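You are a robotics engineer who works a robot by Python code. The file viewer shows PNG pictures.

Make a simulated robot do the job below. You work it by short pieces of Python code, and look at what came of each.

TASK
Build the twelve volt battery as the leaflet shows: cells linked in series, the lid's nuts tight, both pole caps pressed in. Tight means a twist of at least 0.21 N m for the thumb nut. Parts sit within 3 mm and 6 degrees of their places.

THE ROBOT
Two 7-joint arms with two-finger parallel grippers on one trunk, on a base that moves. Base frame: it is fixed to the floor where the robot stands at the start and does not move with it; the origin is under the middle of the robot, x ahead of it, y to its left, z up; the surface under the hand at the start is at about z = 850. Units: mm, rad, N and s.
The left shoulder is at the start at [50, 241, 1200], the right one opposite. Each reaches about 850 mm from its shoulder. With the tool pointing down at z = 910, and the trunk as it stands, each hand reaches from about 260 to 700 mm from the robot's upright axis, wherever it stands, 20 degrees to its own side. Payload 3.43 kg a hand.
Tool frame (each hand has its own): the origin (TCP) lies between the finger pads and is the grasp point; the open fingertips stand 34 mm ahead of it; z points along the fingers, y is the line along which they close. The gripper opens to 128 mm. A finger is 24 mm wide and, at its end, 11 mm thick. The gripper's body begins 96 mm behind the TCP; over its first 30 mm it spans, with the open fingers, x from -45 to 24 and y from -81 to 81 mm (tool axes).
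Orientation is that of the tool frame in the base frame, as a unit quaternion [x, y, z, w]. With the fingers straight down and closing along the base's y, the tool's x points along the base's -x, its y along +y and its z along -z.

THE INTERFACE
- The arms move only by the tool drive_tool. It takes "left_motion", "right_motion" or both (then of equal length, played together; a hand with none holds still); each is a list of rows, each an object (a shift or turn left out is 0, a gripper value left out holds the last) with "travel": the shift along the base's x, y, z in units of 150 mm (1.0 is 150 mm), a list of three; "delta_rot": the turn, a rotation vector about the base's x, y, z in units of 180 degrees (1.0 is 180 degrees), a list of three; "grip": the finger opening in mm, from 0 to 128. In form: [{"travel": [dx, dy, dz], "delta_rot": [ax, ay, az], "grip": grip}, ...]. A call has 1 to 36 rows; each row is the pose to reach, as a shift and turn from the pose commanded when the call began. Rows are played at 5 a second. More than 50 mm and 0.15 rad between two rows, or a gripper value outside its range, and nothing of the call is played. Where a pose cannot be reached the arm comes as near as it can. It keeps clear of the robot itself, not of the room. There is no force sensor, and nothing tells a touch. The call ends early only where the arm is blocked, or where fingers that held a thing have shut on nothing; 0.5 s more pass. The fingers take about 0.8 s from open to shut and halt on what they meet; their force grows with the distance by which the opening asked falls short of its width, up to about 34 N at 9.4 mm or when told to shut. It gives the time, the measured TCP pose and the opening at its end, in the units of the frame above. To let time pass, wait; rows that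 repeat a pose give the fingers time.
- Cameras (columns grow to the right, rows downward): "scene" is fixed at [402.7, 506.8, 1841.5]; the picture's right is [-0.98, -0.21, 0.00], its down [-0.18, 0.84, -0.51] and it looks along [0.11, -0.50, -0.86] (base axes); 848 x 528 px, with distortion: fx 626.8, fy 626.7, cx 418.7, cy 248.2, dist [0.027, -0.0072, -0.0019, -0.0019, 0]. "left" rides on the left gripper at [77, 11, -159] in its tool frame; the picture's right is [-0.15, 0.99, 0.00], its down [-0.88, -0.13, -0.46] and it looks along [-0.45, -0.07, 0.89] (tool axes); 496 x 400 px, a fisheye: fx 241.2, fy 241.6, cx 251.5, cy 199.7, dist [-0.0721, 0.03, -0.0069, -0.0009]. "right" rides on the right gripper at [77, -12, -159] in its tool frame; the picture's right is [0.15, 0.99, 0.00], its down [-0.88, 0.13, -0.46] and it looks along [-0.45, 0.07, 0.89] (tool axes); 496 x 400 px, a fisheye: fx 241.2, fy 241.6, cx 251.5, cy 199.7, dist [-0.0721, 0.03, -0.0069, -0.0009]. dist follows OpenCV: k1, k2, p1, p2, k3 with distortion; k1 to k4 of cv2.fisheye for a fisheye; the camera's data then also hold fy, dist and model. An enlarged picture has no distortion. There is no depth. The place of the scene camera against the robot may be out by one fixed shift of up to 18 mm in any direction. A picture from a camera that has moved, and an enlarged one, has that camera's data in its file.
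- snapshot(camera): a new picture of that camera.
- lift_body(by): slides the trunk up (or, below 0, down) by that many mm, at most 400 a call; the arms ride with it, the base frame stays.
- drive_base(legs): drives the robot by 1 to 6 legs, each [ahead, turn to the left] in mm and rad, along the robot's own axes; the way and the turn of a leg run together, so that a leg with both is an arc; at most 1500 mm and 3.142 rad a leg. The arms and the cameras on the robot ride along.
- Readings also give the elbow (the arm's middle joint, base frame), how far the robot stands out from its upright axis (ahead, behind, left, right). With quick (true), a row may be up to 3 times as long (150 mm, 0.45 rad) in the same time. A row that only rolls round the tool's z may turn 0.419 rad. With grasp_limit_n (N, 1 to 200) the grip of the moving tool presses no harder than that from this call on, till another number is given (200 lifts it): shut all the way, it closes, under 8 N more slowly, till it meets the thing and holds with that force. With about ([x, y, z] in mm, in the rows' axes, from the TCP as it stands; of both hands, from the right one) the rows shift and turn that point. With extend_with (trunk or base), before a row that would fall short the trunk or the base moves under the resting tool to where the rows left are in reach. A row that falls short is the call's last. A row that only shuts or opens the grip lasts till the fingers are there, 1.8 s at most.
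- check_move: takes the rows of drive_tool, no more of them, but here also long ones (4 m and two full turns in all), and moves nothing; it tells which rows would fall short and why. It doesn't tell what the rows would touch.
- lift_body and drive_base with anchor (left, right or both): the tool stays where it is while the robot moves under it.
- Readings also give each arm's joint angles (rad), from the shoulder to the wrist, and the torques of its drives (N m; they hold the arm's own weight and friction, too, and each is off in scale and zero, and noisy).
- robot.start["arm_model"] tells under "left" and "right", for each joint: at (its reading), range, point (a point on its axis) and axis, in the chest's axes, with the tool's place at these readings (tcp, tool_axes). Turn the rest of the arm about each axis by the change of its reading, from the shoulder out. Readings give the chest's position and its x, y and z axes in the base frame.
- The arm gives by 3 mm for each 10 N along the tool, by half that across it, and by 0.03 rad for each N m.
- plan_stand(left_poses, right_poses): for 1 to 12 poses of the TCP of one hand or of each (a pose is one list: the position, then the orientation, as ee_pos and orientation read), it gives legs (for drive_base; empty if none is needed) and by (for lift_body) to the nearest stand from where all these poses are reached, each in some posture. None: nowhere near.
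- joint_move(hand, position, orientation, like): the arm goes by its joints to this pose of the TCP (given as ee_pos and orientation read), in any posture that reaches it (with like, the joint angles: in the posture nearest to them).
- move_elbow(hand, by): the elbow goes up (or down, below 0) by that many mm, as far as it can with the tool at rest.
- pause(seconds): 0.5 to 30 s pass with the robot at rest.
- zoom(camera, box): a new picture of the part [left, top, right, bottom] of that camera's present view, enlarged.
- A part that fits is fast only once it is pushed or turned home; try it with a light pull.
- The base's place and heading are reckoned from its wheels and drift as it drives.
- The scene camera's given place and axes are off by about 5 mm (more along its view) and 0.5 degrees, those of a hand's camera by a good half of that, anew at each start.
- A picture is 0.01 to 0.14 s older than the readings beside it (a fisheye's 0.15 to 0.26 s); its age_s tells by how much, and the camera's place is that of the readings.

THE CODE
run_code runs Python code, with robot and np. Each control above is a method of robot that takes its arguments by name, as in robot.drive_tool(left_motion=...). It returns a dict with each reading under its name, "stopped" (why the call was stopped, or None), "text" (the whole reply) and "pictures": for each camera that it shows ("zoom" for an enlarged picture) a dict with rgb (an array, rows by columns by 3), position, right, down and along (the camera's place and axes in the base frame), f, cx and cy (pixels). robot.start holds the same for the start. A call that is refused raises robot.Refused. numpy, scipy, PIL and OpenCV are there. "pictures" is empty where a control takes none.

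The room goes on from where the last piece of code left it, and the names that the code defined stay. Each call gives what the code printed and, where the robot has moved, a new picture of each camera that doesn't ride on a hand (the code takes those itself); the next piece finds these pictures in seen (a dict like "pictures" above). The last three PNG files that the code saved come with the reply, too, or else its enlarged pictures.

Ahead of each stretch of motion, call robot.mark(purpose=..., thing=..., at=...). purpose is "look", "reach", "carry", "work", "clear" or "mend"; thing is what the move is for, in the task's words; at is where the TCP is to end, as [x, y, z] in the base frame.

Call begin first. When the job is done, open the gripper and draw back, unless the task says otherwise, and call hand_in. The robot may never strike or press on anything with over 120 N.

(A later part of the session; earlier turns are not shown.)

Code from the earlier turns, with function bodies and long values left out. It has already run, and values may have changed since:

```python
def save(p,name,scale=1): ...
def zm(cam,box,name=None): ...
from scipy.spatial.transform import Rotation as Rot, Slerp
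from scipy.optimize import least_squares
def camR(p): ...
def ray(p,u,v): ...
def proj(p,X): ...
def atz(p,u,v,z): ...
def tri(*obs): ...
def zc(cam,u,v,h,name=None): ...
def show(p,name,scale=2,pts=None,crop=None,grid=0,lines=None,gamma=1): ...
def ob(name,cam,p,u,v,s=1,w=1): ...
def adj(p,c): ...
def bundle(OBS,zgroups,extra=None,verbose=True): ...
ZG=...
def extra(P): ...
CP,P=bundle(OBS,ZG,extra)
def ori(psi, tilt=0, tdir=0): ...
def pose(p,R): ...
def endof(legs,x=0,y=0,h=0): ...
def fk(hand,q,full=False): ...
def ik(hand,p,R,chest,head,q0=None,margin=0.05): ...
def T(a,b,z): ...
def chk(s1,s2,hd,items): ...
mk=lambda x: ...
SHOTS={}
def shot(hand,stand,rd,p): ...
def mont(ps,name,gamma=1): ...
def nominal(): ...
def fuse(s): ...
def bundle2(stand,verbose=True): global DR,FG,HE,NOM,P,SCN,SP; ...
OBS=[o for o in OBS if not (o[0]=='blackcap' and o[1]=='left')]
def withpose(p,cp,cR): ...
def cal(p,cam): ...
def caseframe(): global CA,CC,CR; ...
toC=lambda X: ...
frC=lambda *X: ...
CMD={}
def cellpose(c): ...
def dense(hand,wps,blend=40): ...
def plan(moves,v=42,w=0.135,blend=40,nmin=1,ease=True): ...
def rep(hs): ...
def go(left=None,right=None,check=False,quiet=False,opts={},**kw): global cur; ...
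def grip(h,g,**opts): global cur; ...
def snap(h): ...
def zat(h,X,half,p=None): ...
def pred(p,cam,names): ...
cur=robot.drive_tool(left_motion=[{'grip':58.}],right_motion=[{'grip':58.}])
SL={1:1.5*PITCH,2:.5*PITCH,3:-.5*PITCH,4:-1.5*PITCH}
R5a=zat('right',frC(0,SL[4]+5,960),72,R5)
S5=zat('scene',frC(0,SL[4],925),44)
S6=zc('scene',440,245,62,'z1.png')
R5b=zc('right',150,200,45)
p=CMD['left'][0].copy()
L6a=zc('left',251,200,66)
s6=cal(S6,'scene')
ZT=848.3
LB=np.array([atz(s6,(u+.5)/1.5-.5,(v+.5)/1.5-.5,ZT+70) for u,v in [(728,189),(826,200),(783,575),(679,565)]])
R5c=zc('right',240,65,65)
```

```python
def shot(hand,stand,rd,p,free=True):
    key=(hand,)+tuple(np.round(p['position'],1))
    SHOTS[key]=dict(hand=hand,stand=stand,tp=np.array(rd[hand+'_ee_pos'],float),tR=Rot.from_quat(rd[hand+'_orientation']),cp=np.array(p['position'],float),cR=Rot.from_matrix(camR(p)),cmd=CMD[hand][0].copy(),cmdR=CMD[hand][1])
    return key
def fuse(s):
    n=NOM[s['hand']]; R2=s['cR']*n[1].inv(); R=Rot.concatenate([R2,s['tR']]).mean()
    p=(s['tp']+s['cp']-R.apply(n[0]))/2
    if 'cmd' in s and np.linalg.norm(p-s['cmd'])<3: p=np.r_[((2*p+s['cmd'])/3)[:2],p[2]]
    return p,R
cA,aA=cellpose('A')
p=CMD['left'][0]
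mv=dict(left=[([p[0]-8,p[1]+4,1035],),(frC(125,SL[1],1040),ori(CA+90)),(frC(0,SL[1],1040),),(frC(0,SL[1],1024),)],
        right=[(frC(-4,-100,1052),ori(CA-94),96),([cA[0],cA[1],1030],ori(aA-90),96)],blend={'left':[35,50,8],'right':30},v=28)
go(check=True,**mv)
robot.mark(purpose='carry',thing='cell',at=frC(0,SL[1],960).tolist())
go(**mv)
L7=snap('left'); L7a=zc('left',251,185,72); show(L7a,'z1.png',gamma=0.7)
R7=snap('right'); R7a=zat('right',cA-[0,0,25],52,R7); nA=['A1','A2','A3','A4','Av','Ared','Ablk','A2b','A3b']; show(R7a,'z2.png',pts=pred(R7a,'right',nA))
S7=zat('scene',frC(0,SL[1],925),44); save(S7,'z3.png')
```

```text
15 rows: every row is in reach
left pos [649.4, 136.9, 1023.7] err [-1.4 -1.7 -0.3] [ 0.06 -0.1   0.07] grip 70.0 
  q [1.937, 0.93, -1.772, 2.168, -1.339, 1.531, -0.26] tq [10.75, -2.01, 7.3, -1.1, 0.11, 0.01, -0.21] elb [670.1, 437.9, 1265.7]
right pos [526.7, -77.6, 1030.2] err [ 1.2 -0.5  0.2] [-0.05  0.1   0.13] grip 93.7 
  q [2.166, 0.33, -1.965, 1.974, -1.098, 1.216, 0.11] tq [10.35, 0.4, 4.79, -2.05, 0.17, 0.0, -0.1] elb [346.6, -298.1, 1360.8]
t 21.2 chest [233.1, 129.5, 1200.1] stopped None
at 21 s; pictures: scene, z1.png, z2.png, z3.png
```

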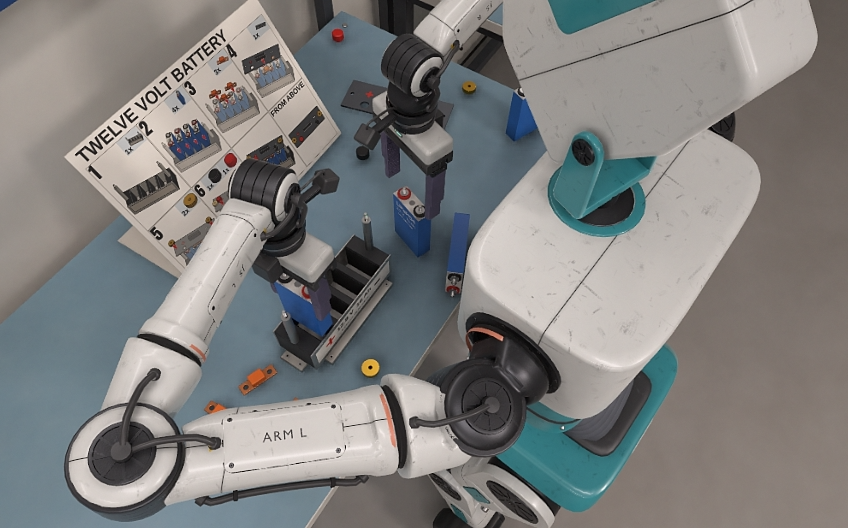

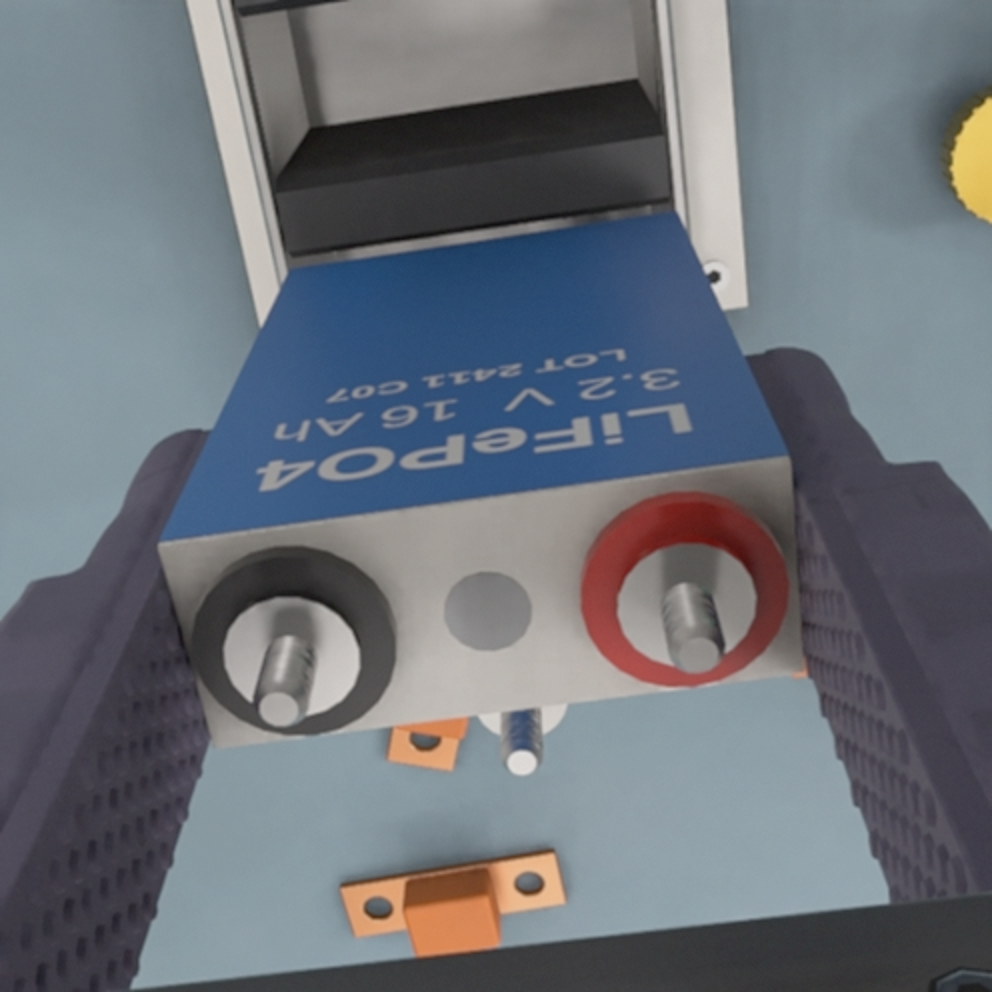

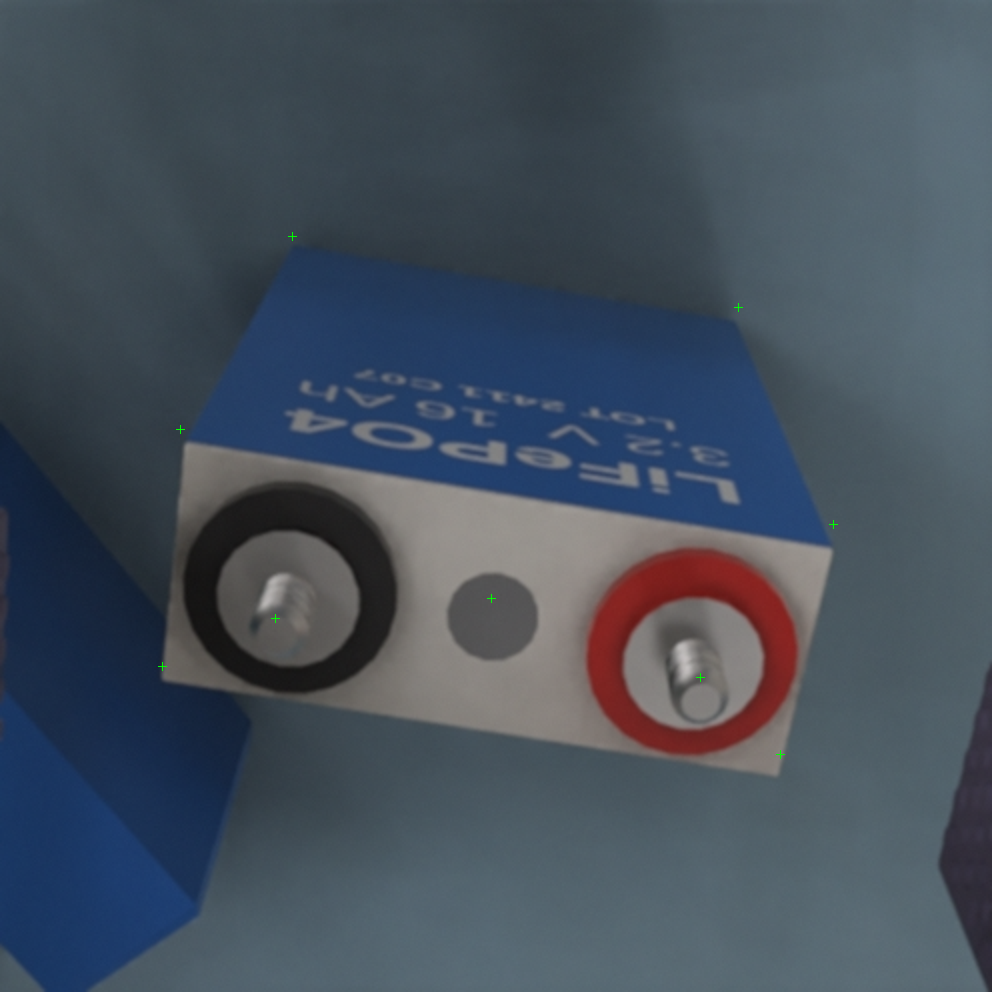

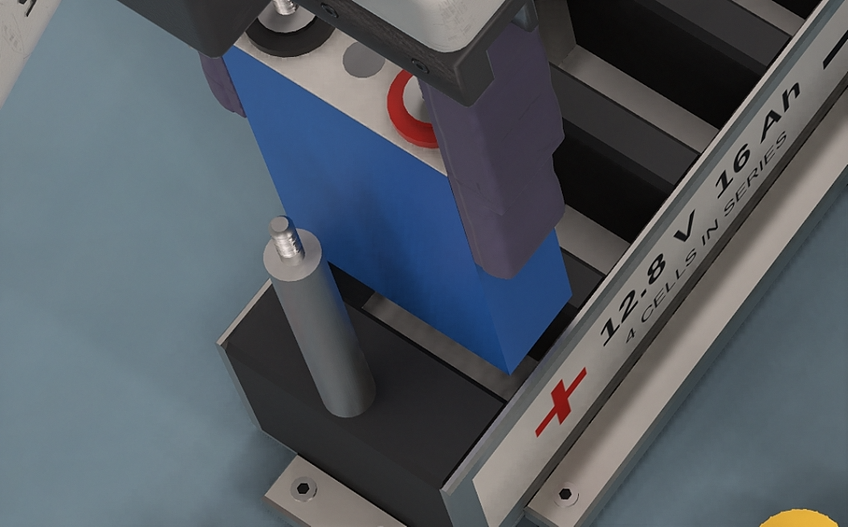

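```python
for n,u,v in [('postLtip',522,762),('s3',714,276),('l3a',529,882),('l3b',378,907)]: ob(n,'left',L7a,u,v,2,0.7)
for n,u,v in [('A2',184,441),('A3',833,549),('A4',779,777),('A1',162,680),('Av',493,616),('Ared',701,701),('A2b',293,245),('A3b',736,322)]: ob(n,'right',R7a,u,v,2)
L7b=zc('left',265,72,72); show(L7b,'z1.png',gamma=0.7,pts=pred(L7b,'left',['nutA','FRtop','BRtop','s5','s6']))
R7b=zc('right',270,65,65); show(R7b,'z2.png',gamma=0.7,pts=pred(R7b,'right',['nutA','FRtop','BRtop','s5','s6','postRtip']))
S7b=zc('scene',415,222,44); show(S7b,'z3.png',1.5,pts=pred(S7b,'scene',['A1','A2','A3','A4','A2b','A1b','postRtip','FRtop']))
```

```text
at 21 s; pictures: z1.png, z2.png, z3.png
```

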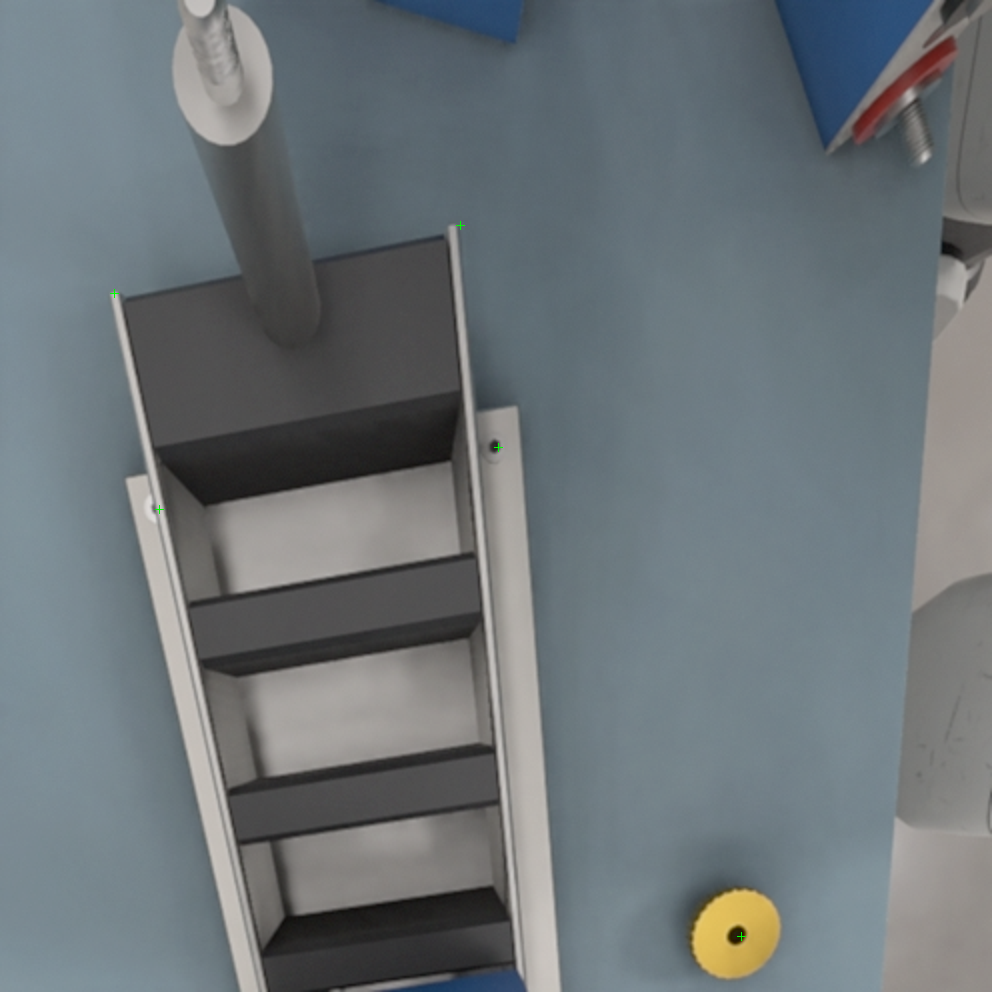

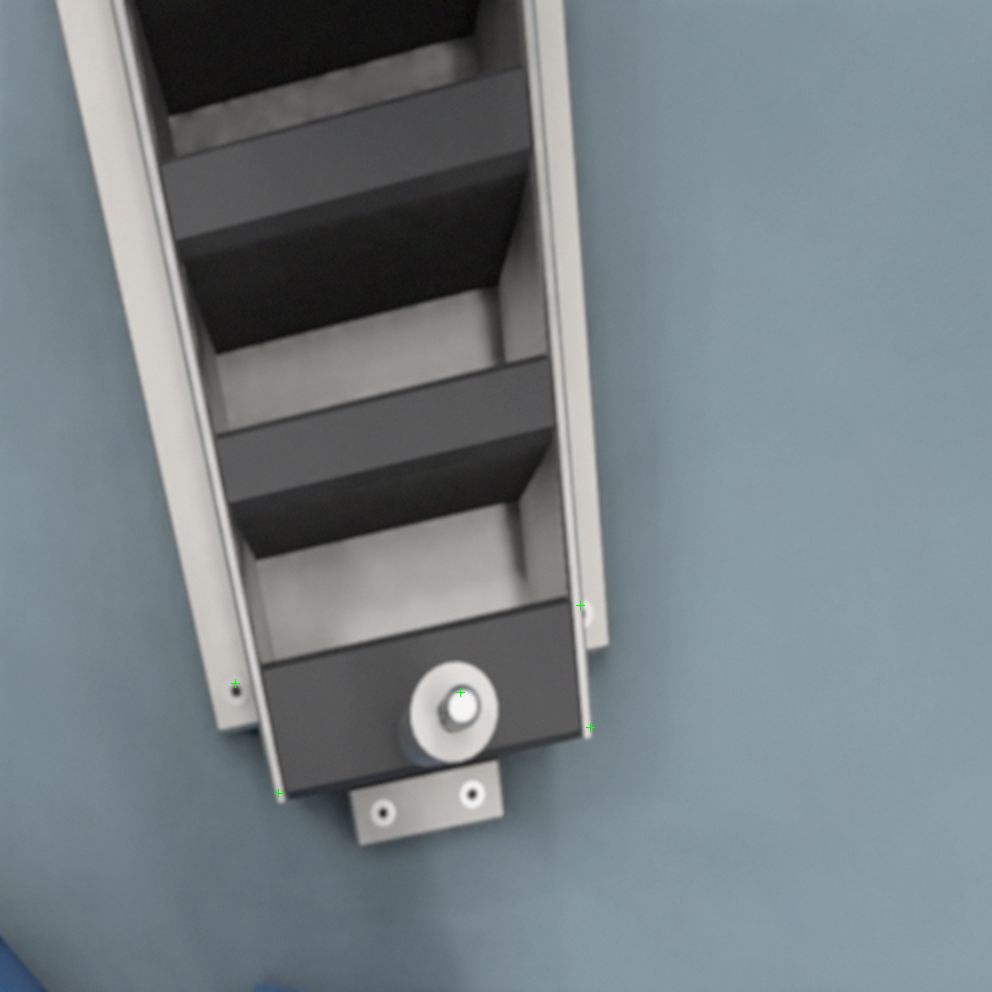

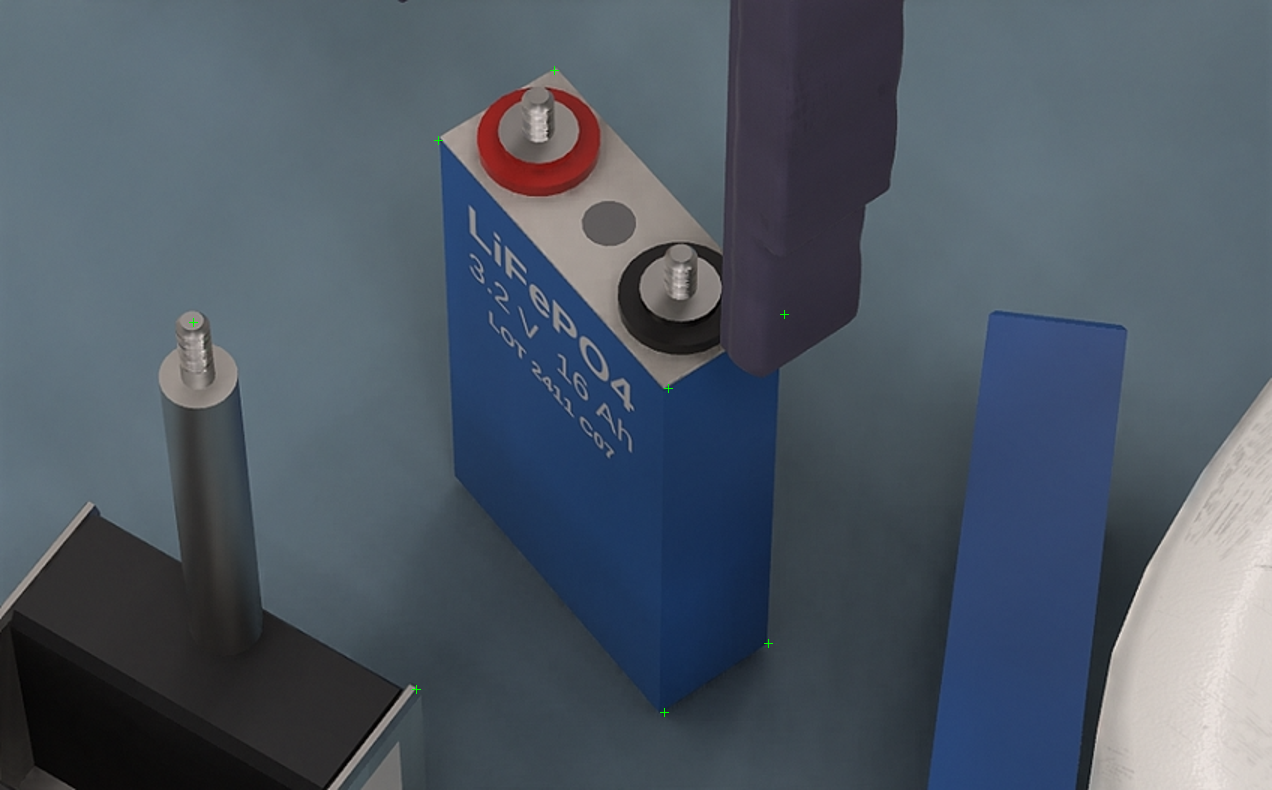

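```python
OBS=[((('E'+o[0][1:]) if (o[0][0]=='A' and (o[2] is S6 or o[2] is R7a)) else o[0]),)+o[1:] for o in OBS]
ZG[0]+=['E1b','E2b','E3b']; ZG[1]+=['E'+k for k in '1234v']; ZG[2]+=['Ered','Eblk']
for k in ['1','2','3','4','v','red','blk','1b','2b','3b']: P['E'+k]=P['A'+k].copy()
for n,u,v in [('Ev',609,222.5),('Ered',538,97),('Eblk',681,255),('E2',666,388),('E3',440,137),('E4',555,69),('E2b',663,713),('E3b',455,476),('E1b',768,644)]: ob(n,'scene',S7b,u,v,1.5)
for n,u,v in [('nutA',737,935),('s5',495,446),('FRtop',459,225),('BRtop',111,294),('postRsh',223,73)]: ob(n,'left',L7b,u,v,2,0.7)
for n,u,v in [('postRtip',462,706),('postRsh',454.5,711),('s5',236,691),('FRtop',277,803),('BRtop',592,738)]: ob(n,'right',R7b,u,v,2,0.7)
used={(o[1],)+tuple(np.round(o[2]['position'],1)) for o in OBS}
for k in list(SHOTS):
    if k not in used: SHOTS.pop(k)
bundle2(1); caseframe(); print(CC,CA,P['A1b'],P['FLtop'])
print(cellpose('A'),cellpose('E'))
def fitbody(obs,p0,R0,prior=(20,0.2)):
    # obs: (calibrated picture,u,v,scale,model point)
    def f(x):
        R=Rot.from_rotvec(x[3:])*R0; r=[]
        for p,u,v,s,m in obs:
            o,d=ray(p,(u+.5)/s-.5,(v+.5)/s-.5); X=p0+x[:3]+R.apply(m); r+=list(np.cross(X-o,d)/0.2)
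        return np.r_[r,x[:3]/prior[0],x[3:]/prior[1]]
    s=least_squares(f,np.zeros(6)); print('fit mm',(np.linalg.norm(s.fun[:-6].reshape(-1,3),axis=1)*0.2).round(2))
    return p0+s.x[:3],Rot.from_rotvec(s.x[3:])*R0
CH=P['A1'][2]-P['A1b'][2]; print(CH)
a=cal(L7a,'left'); s=cal(S7,'scene')
pb,Rb=fitbody([(a,160,544,2,[35,-13.5,CH]),(a,790,456,2,[-35,-13.5,CH]),(a,214,749,2,[35,13.5,CH]),(a,806,673,2,[-35,13.5,CH]),(a,289,270,2,[35,-13.5,0]),(a,675,213,2,[-35,-13.5,0]),(a,488,611,2,[0,0,CH]),
   (s,510,376,1,[-35,13.5,0]),(s,571,298,1,[-35,-13.5,0]),(s,364,59,1,[0,0,CH])],frC(0,SL[1],915),CR)
print(toC(pb),(CR.inv()*Rb).as_rotvec(degrees=True),'top',toC(pb+Rb.apply([0,0,CH])),'cmd',toC(CMD['left'][0]))
b=cal(L7b,'left'); r=cal(R7b,'right')
for p_,u,v in [(a,311,127),(a,638,81),(b,204,505),(b,452,461),(b,240,676),(b,470,637),(r,257,557),(r,518,501),(r,217,353),(r,497,287)]: print(toC(atz(p_,u/2-.25,v/2-.25,P['A1b'][2]+3)).round(1),end=' ')
```

```text
cost 121.5 [('FLtop', 'left', 2, 1.9), ('FLbot', 'left', 0, 1.8), ('Dred', 'scene', 11, 1.8), ('Dblk', 'left', 2, 1.8), ('B1', 'left', 0, 1.6), ('FRtop', 'right', 1, 1.6)] [0.5 0.5 0.6 0.4 1.2 0.8 0.8 0.4]
he [[ 2.572  1.687 -6.147 -0.01  -0.03  -0.126]
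 [-1.21   3.403 -0.672  0.29  -0.136 -0.073]] 
sd [[0.319 0.271 0.842 0.051 0.054 0.052]
 [0.3   0.238 0.843 0.047 0.047 0.05 ]] 
scene [  0.609   4.131 -17.445   0.206   0.446  -0.096] fg [0.144 1.085 0.471] dr [-2.877  5.113 -0.03   0.    -0.     0.   ]
[[-0.112  0.199 -0.308  0.011 -0.019  0.012]
 [ 0.995  0.06  -0.198 -0.003 -0.049 -0.036]
 [-0.645  0.686  0.6    0.038  0.     0.032]
 [ 0.646  0.925 -0.394  0.021 -0.042  0.116]]
[625.797  78.075   0.   ] -22.524323449305925 [490.263 -63.882 850.635] [631.87  192.584 908.772]
(array([525.197, -77.355, 968.584]), np.float64(-41.859891908751514)) (array([525.321, -77.559, 968.598]), np.float64(-42.733733281493784))
117.90261335456762
fit mm [0.13 0.22 0.17 0.28 0.18 0.18 0.12 0.26 0.5  0.4 ]
[ -0.592  63.113 918.792] [ 0.194 -0.152  0.102] top [  -0.905   62.714 1036.693] cmd [  -0.046   65.507 1024.   ]
[ 35.   35.4 853.6] [-35.4  36.2 853.6] [ 35.1 -78.6 853.6] [-35.7 -78.4 853.6] [ 34.4 -35.8 853.6] [-35.8 -35.8 853.6] [-35.  -49.8 853.6] [ 34.9 -50.8 853.6] [-35.   -7.4 853.6] [ 34.9  -8.2 853.6]
at 21 s; pictures: none, as the robot has not moved
```

```python
PITCH=43.; SL={1:1.5*PITCH,2:.5*PITCH,3:-.5*PITCH,4:-1.5*PITCH}; ZT=P['A1b'][2]
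def retarget(h,pb,Rb,pt,Rt):
    dR=Rt*Rb.inv(); return np.array(pt)+dR.apply(CMD[h][0]-pb),dR*CMD[h][1]
pt,Rt=retarget('left',pb,Rb,frC(0,SL[1],ZT+2.5),CR); print(pt,toC(pt))
go(left=[(pt+[0,0,62],Rt),(pt+[0,0,48],)],v=5,blend=2)
L8a=zc('left',251,185,72); show(L8a,'z1.png',gamma=0.7)
S8=zat('scene',frC(0,SL[1],925),44); save(S8,'z2.png')
```

```text
[652.325 139.875 958.333] [  0.83   67.248 958.333]
left pos [652.4, 139.5, 1006.6] err [ 0.1 -0.4  0.3] [ 0.22 -0.15  0.17] grip 70.0 
  q [1.923, 0.937, -1.82, 2.175, -1.377, 1.487, -0.265] tq [10.9, -1.57, 7.47, -1.35, -0.1, 0.04, -0.14] elb [671.4, 438.4, 1264.8]
t 22.8 chest [233.1, 129.6, 1199.6] stopped None
at 23 s; pictures: scene, z1.png, z2.png
```

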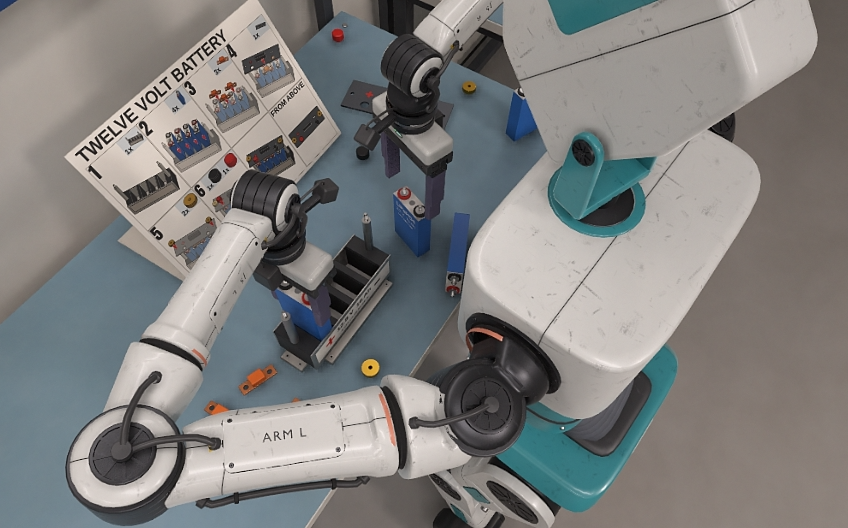

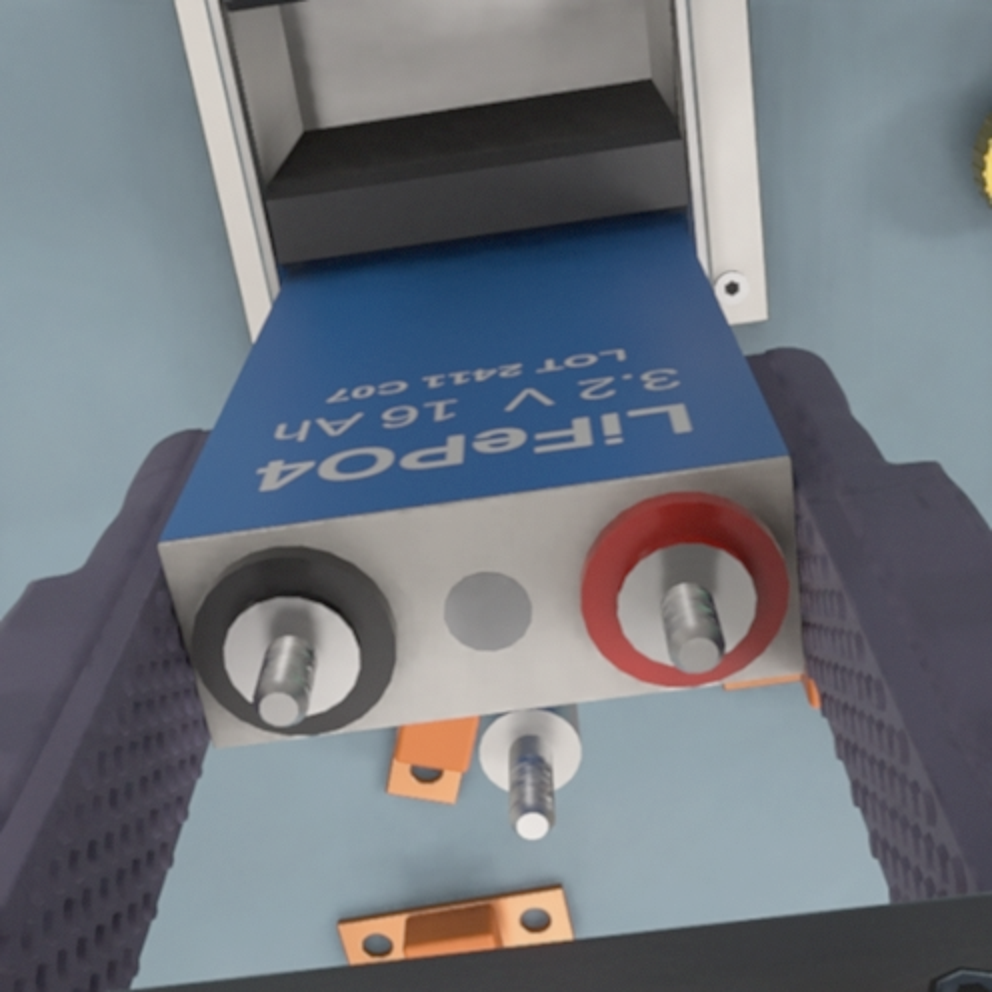

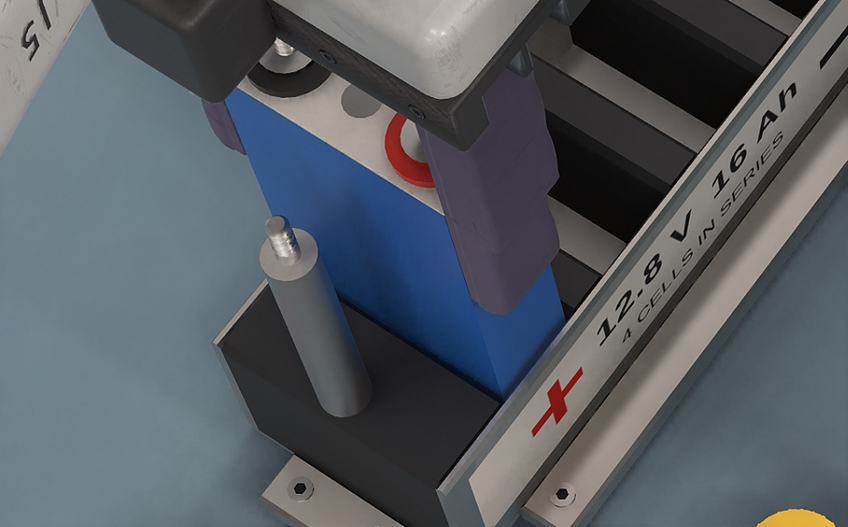

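```python
go(left=[(pt,)],v=16)
robot.mark(purpose='clear',thing='cell',at=(pt+[0,0,105]).tolist())
grip('left',84)
def linkpose(k):
    a,b=P['l%da'%k],P['l%db'%k]; d=b-a; return (a+b)/2,np.degrees(np.arctan2(d[1],d[0]))%180
c2,a2=linkpose(2); print(c2,a2)
cA,aA=cellpose('E')
mv=dict(left=[(pt+[0,0,112],),([c2[0],c2[1],1068],ori(a2),60),([c2[0],c2[1],950],None,40)],right=[([cA[0],cA[1],957],ori(aA-90),86)],blend=30)
go(check=True,**mv)
robot.mark(purpose='reach',thing='cell',at=[float(cA[0]),float(cA[1]),957])
go(**mv)
R9=snap('right'); R9a=zc('right',251,185,72); show(R9a,'z1.png',pts=pred(R9a,'right',['E'+k for k in '1234v']))
S9=zat('scene',frC(0,30,930),55); save(S9,'z2.png')
for k in (2,3,4): go(check=True,right=[([cA[0],cA[1],1140],),(frC(0,SL[k],1140),ori(CA-90)),(frC(0,SL[k],958),)])
```

```text
left pos [651.8, 140.0, 959.5] err [-0.5  0.1  1.2] [ 0.22 -0.15  0.17] grip 70.0 
  q [1.822, 0.932, -1.871, 2.183, -1.503, 1.408, -0.246] tq [9.12, -1.23, 6.12, -0.36, -0.07, -0.12, -0.11] elb [677.6, 434.4, 1243.4]
t 24.1 chest [232.7, 129.7, 1199.8] stopped None
left pos [651.8, 140.1, 956.7] err [-0.5  0.2 -1.6] [ 0.22 -0.15  0.17] grip 83.9 
  q [1.817, 0.932, -1.874, 2.185, -1.508, 1.405, -0.244] tq [9.74, -0.43, 5.95, 0.15, -0.07, -0.03, -0.11] elb [677.6, 434.4, 1242.9]
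t 24.9 chest [232.7, 129.7, 1199.7] stopped None
[719.218 225.682 851.746] 48.223654857431825
10 rows: every row is in reach
left pos [719.0, 224.7, 949.4] err [-0.2 -1.  -0.6] [ 0.01  0.26 -0.07] grip 39.2 
  q [1.777, 1.223, -1.862, 2.087, -1.555, 1.454, -0.955] tq [8.28, -1.02, 6.41, 0.79, -0.04, -0.11, -0.06] elb [636.1, 513.3, 1221.1]
right pos [524.9, -79.4, 956.4] err [-0.4 -1.8 -0.6] [-0.05  0.1  -0.13] grip 86.6 
  q [2.042, 0.279, -2.077, 1.995, -1.265, 1.079, 0.204] tq [11.62, 1.48, 4.86, -1.0, 0.2, -0.03, -0.08] elb [372.1, -296.1, 1330.5]
t 27.6 chest [233.6, 129.7, 1200.9] stopped None
15 rows: every row is in reach
14 rows: every row is in reach
13 rows: every row is in reach
at 28 s; pictures: scene, z1.png, z2.png
```

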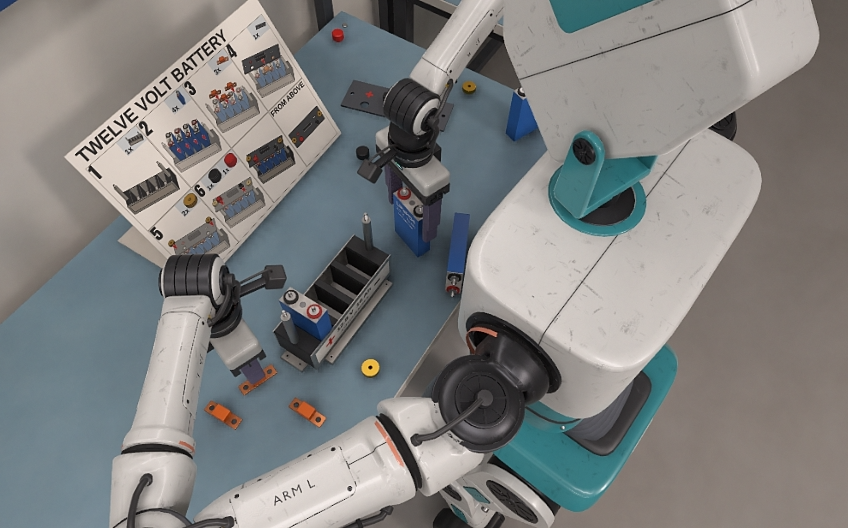

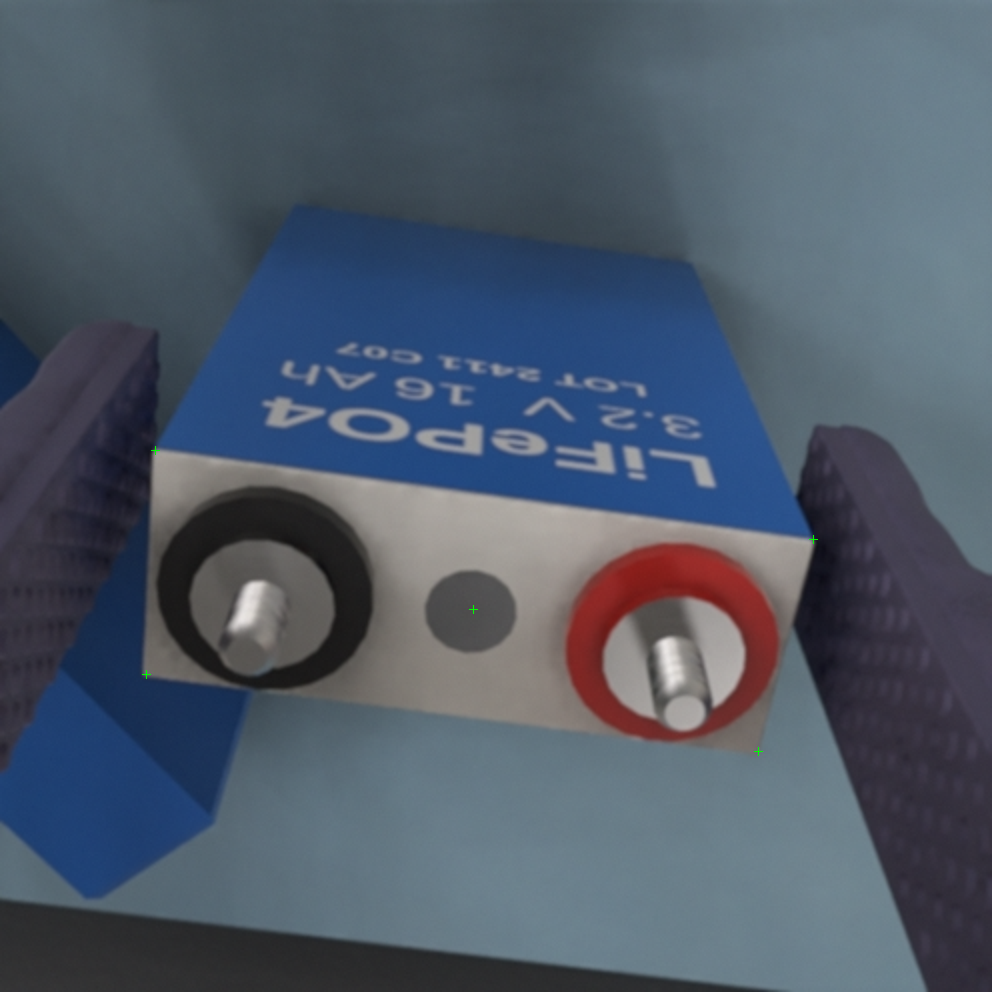

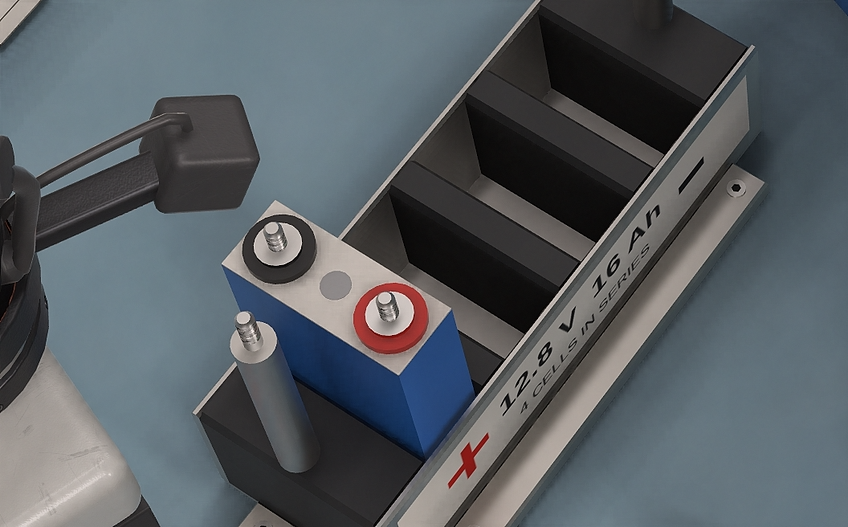

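```python
grip('right',0)
R10a=zc('right',251,185,72)
p=CMD['right'][0].copy()
robot.mark(purpose='carry',thing='cell',at=frC(0,SL[4],962).tolist())
go(right=[(p+[0,0,12],)],v=6)
R11a=zc('right',251,185,72); mont([R10a,R11a],'z1.png')
L9=snap('left'); L9a=zat('left',frC(0,75,980),75,L9); show(L9a,'z2.png',pts=pred(L9a,'left',['postLtip','postLsh']))
L9b=zat('left',c2,50,L9); show(L9b,'z3.png',pts=pred(L9b,'left',['l2a','l2b','s1','s2']))
```

```text
right pos [525.0, -79.4, 956.5] err [-0.3 -1.8 -0.5] [-0.15  0.06 -0.13] grip 69.9 
  q [2.042, 0.279, -2.077, 1.997, -1.265, 1.079, 0.204] tq [11.18, 0.9, 4.83, -1.03, 0.18, -0.02, -0.06] elb [372.1, -296.1, 1330.5]
t 29.2 chest [233.6, 129.7, 1200.9] stopped None
right pos [525.9, -76.8, 968.3] err [ 0.6  0.8 -0.7] [-0.05  0.1  -0.13] grip 69.9 
  q [2.059, 0.29, -2.056, 1.997, -1.239, 1.103, 0.194] tq [12.91, 1.95, 6.47, -1.78, 0.29, 0.04, -0.12] elb [368.8, -297.5, 1335.7]
t 30.4 chest [233.9, 129.5, 1200.9] stopped None
at 30 s; pictures: scene, z1.png, z2.png, z3.png
```

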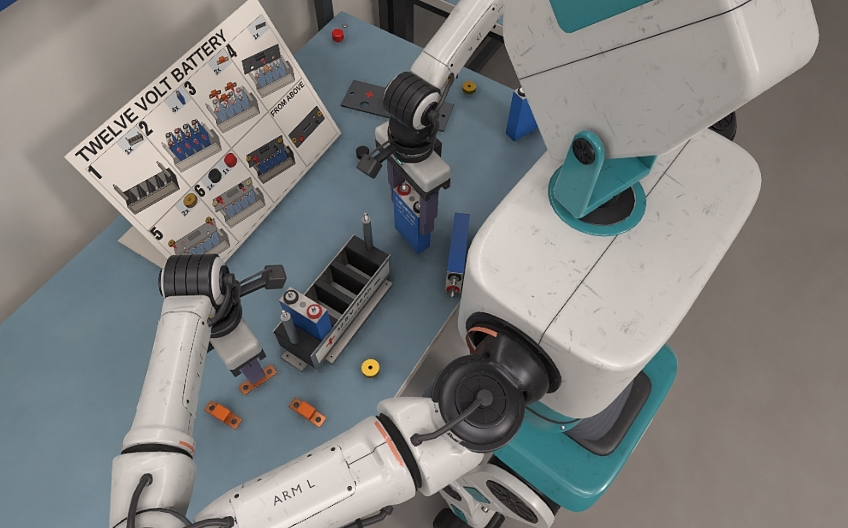

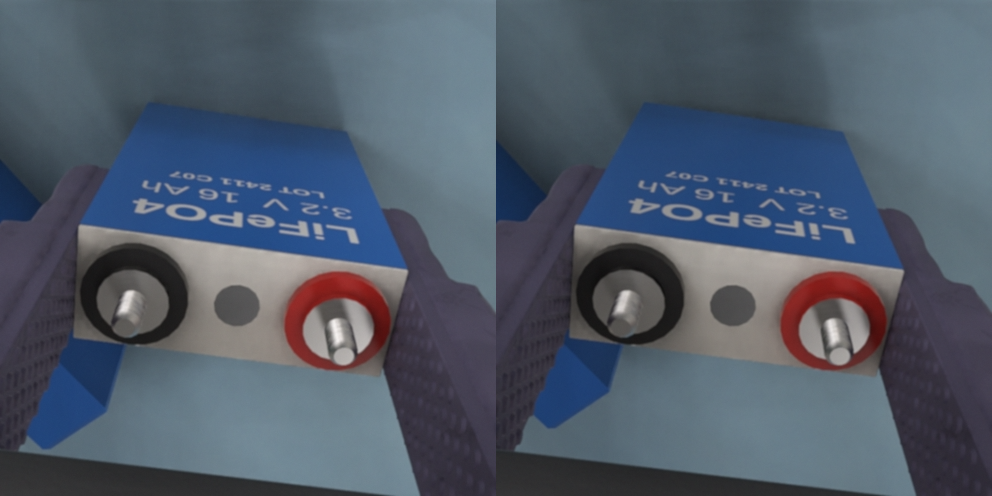

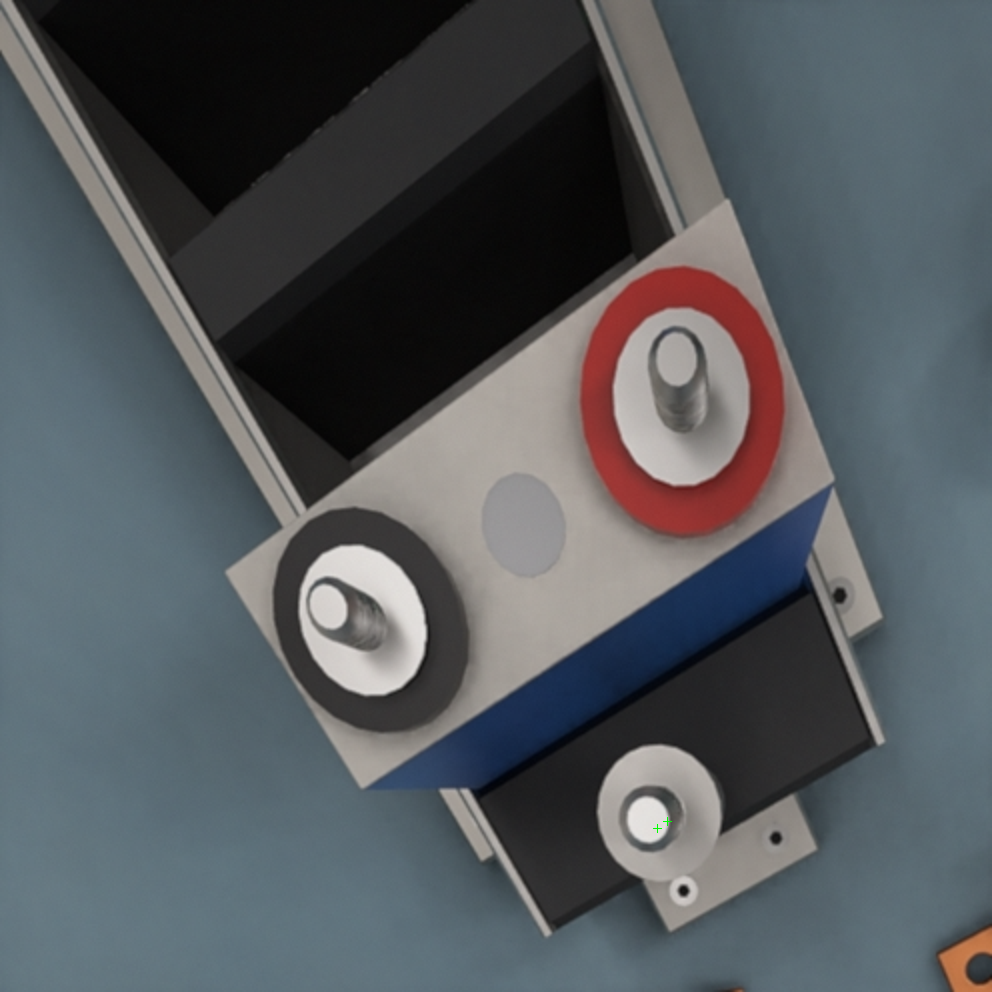

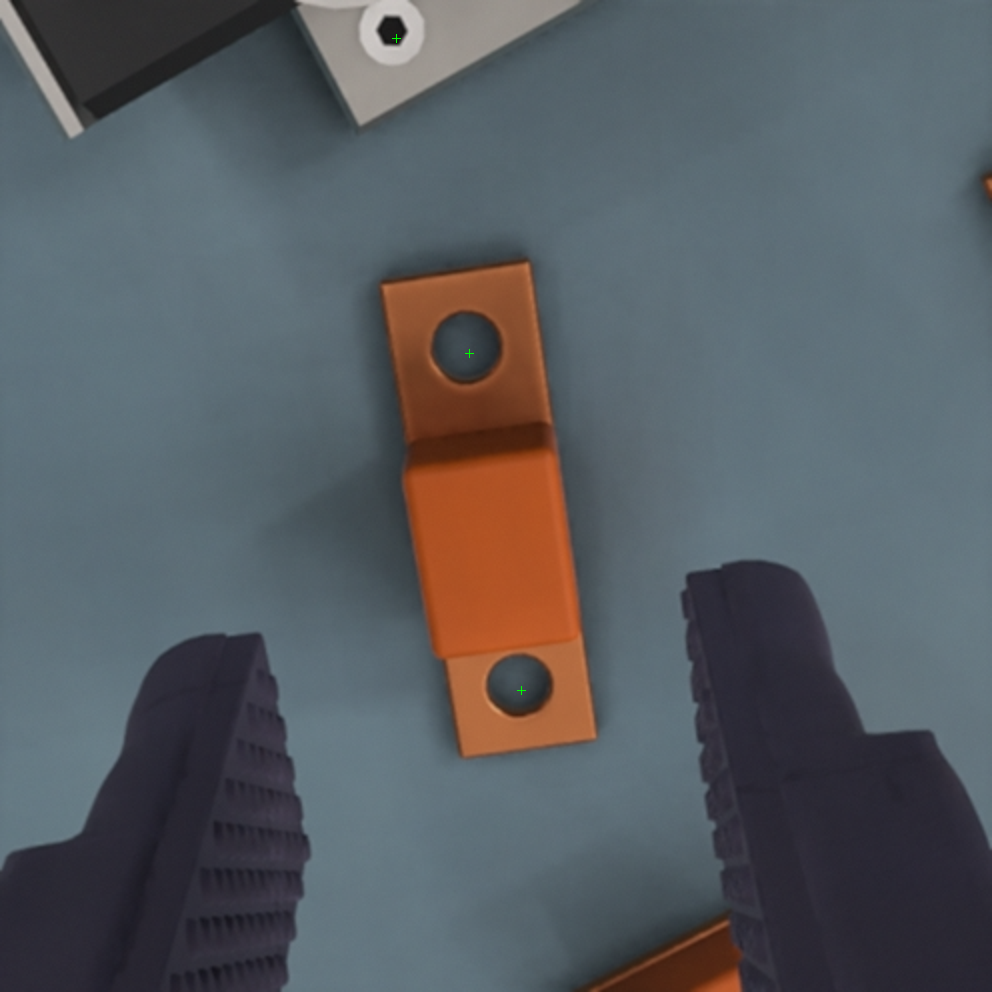

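```python
for n,u,v in [('postLtip',648,819),('postLsh',659,812),('s1',683.5,890),('s2',776,838),('s3',839.5,595),('FLtop',886,740),('BLtop',547,937)]: ob(n,'left',L9a,u,v,2,0.7)
for n,u,v in [('l2a',466.5,347),('l2b',519.5,685),('s1',392,31)]: ob(n,'left',L9b,u,v,2)
for n,u,v in [('c1a',728,198),('c1b',835,482),('c1c',362,790),('c1d',225,572),('c1v',524,525),('p1f',677,359),('p1b',328,606)]: ob(n,'left',L9a,u,v,2,0.7); P[n]=atz(cal(L9a,'left'),u/2,v/2,973)
for n,u,v in [('c1a',452,309),('c1b',399,376),('c1c',222,264),('c1d',275,200),('c1v',336,285.5),('p1f',386,299),('p1b',272,229)]: ob(n,'scene',S9,u,v)
p=CMD['right'][0].copy()
mv=dict(right=[(frC(-42,-176,1040),ori(aA-90+8)),(frC(-80,-125,1042),ori(CA-90)),(frC(-80,SL[4],1042),),(frC(0,SL[4],1038),),(frC(0,SL[4],1023),)],blend=[25,25,22,7],v=24)
go(**mv)
R12=snap('right'); R12a=zc('right',251,185,72); show(R12a,'z1.png',gamma=0.7,pts=pred(R12a,'right',['s5','postRtip']))
R12b=zc('right',240,72,72); show(R12b,'z2.png',gamma=0.7,pts=pred(R12b,'right',['nutA','p1f','p1b','c1v']))
S12=zat('scene',frC(0,SL[4],925),44); save(S12,'z3.png')
```

```text
right pos [603.0, 17.6, 1023.4] err [ 1.9 -0.9  0.4] [0.03 0.16 0.1 ] grip 69.9 
  q [2.033, -0.035, -1.868, 1.566, -1.084, 1.292, -0.211] tq [13.57, 4.04, 6.76, -2.31, 0.24, -0.01, -0.03] elb [423.7, -213.9, 1334.9]
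t 33.5 chest [233.1, 129.2, 1200.4] stopped None
at 33 s; pictures: scene, z1.png, z2.png, z3.png
```

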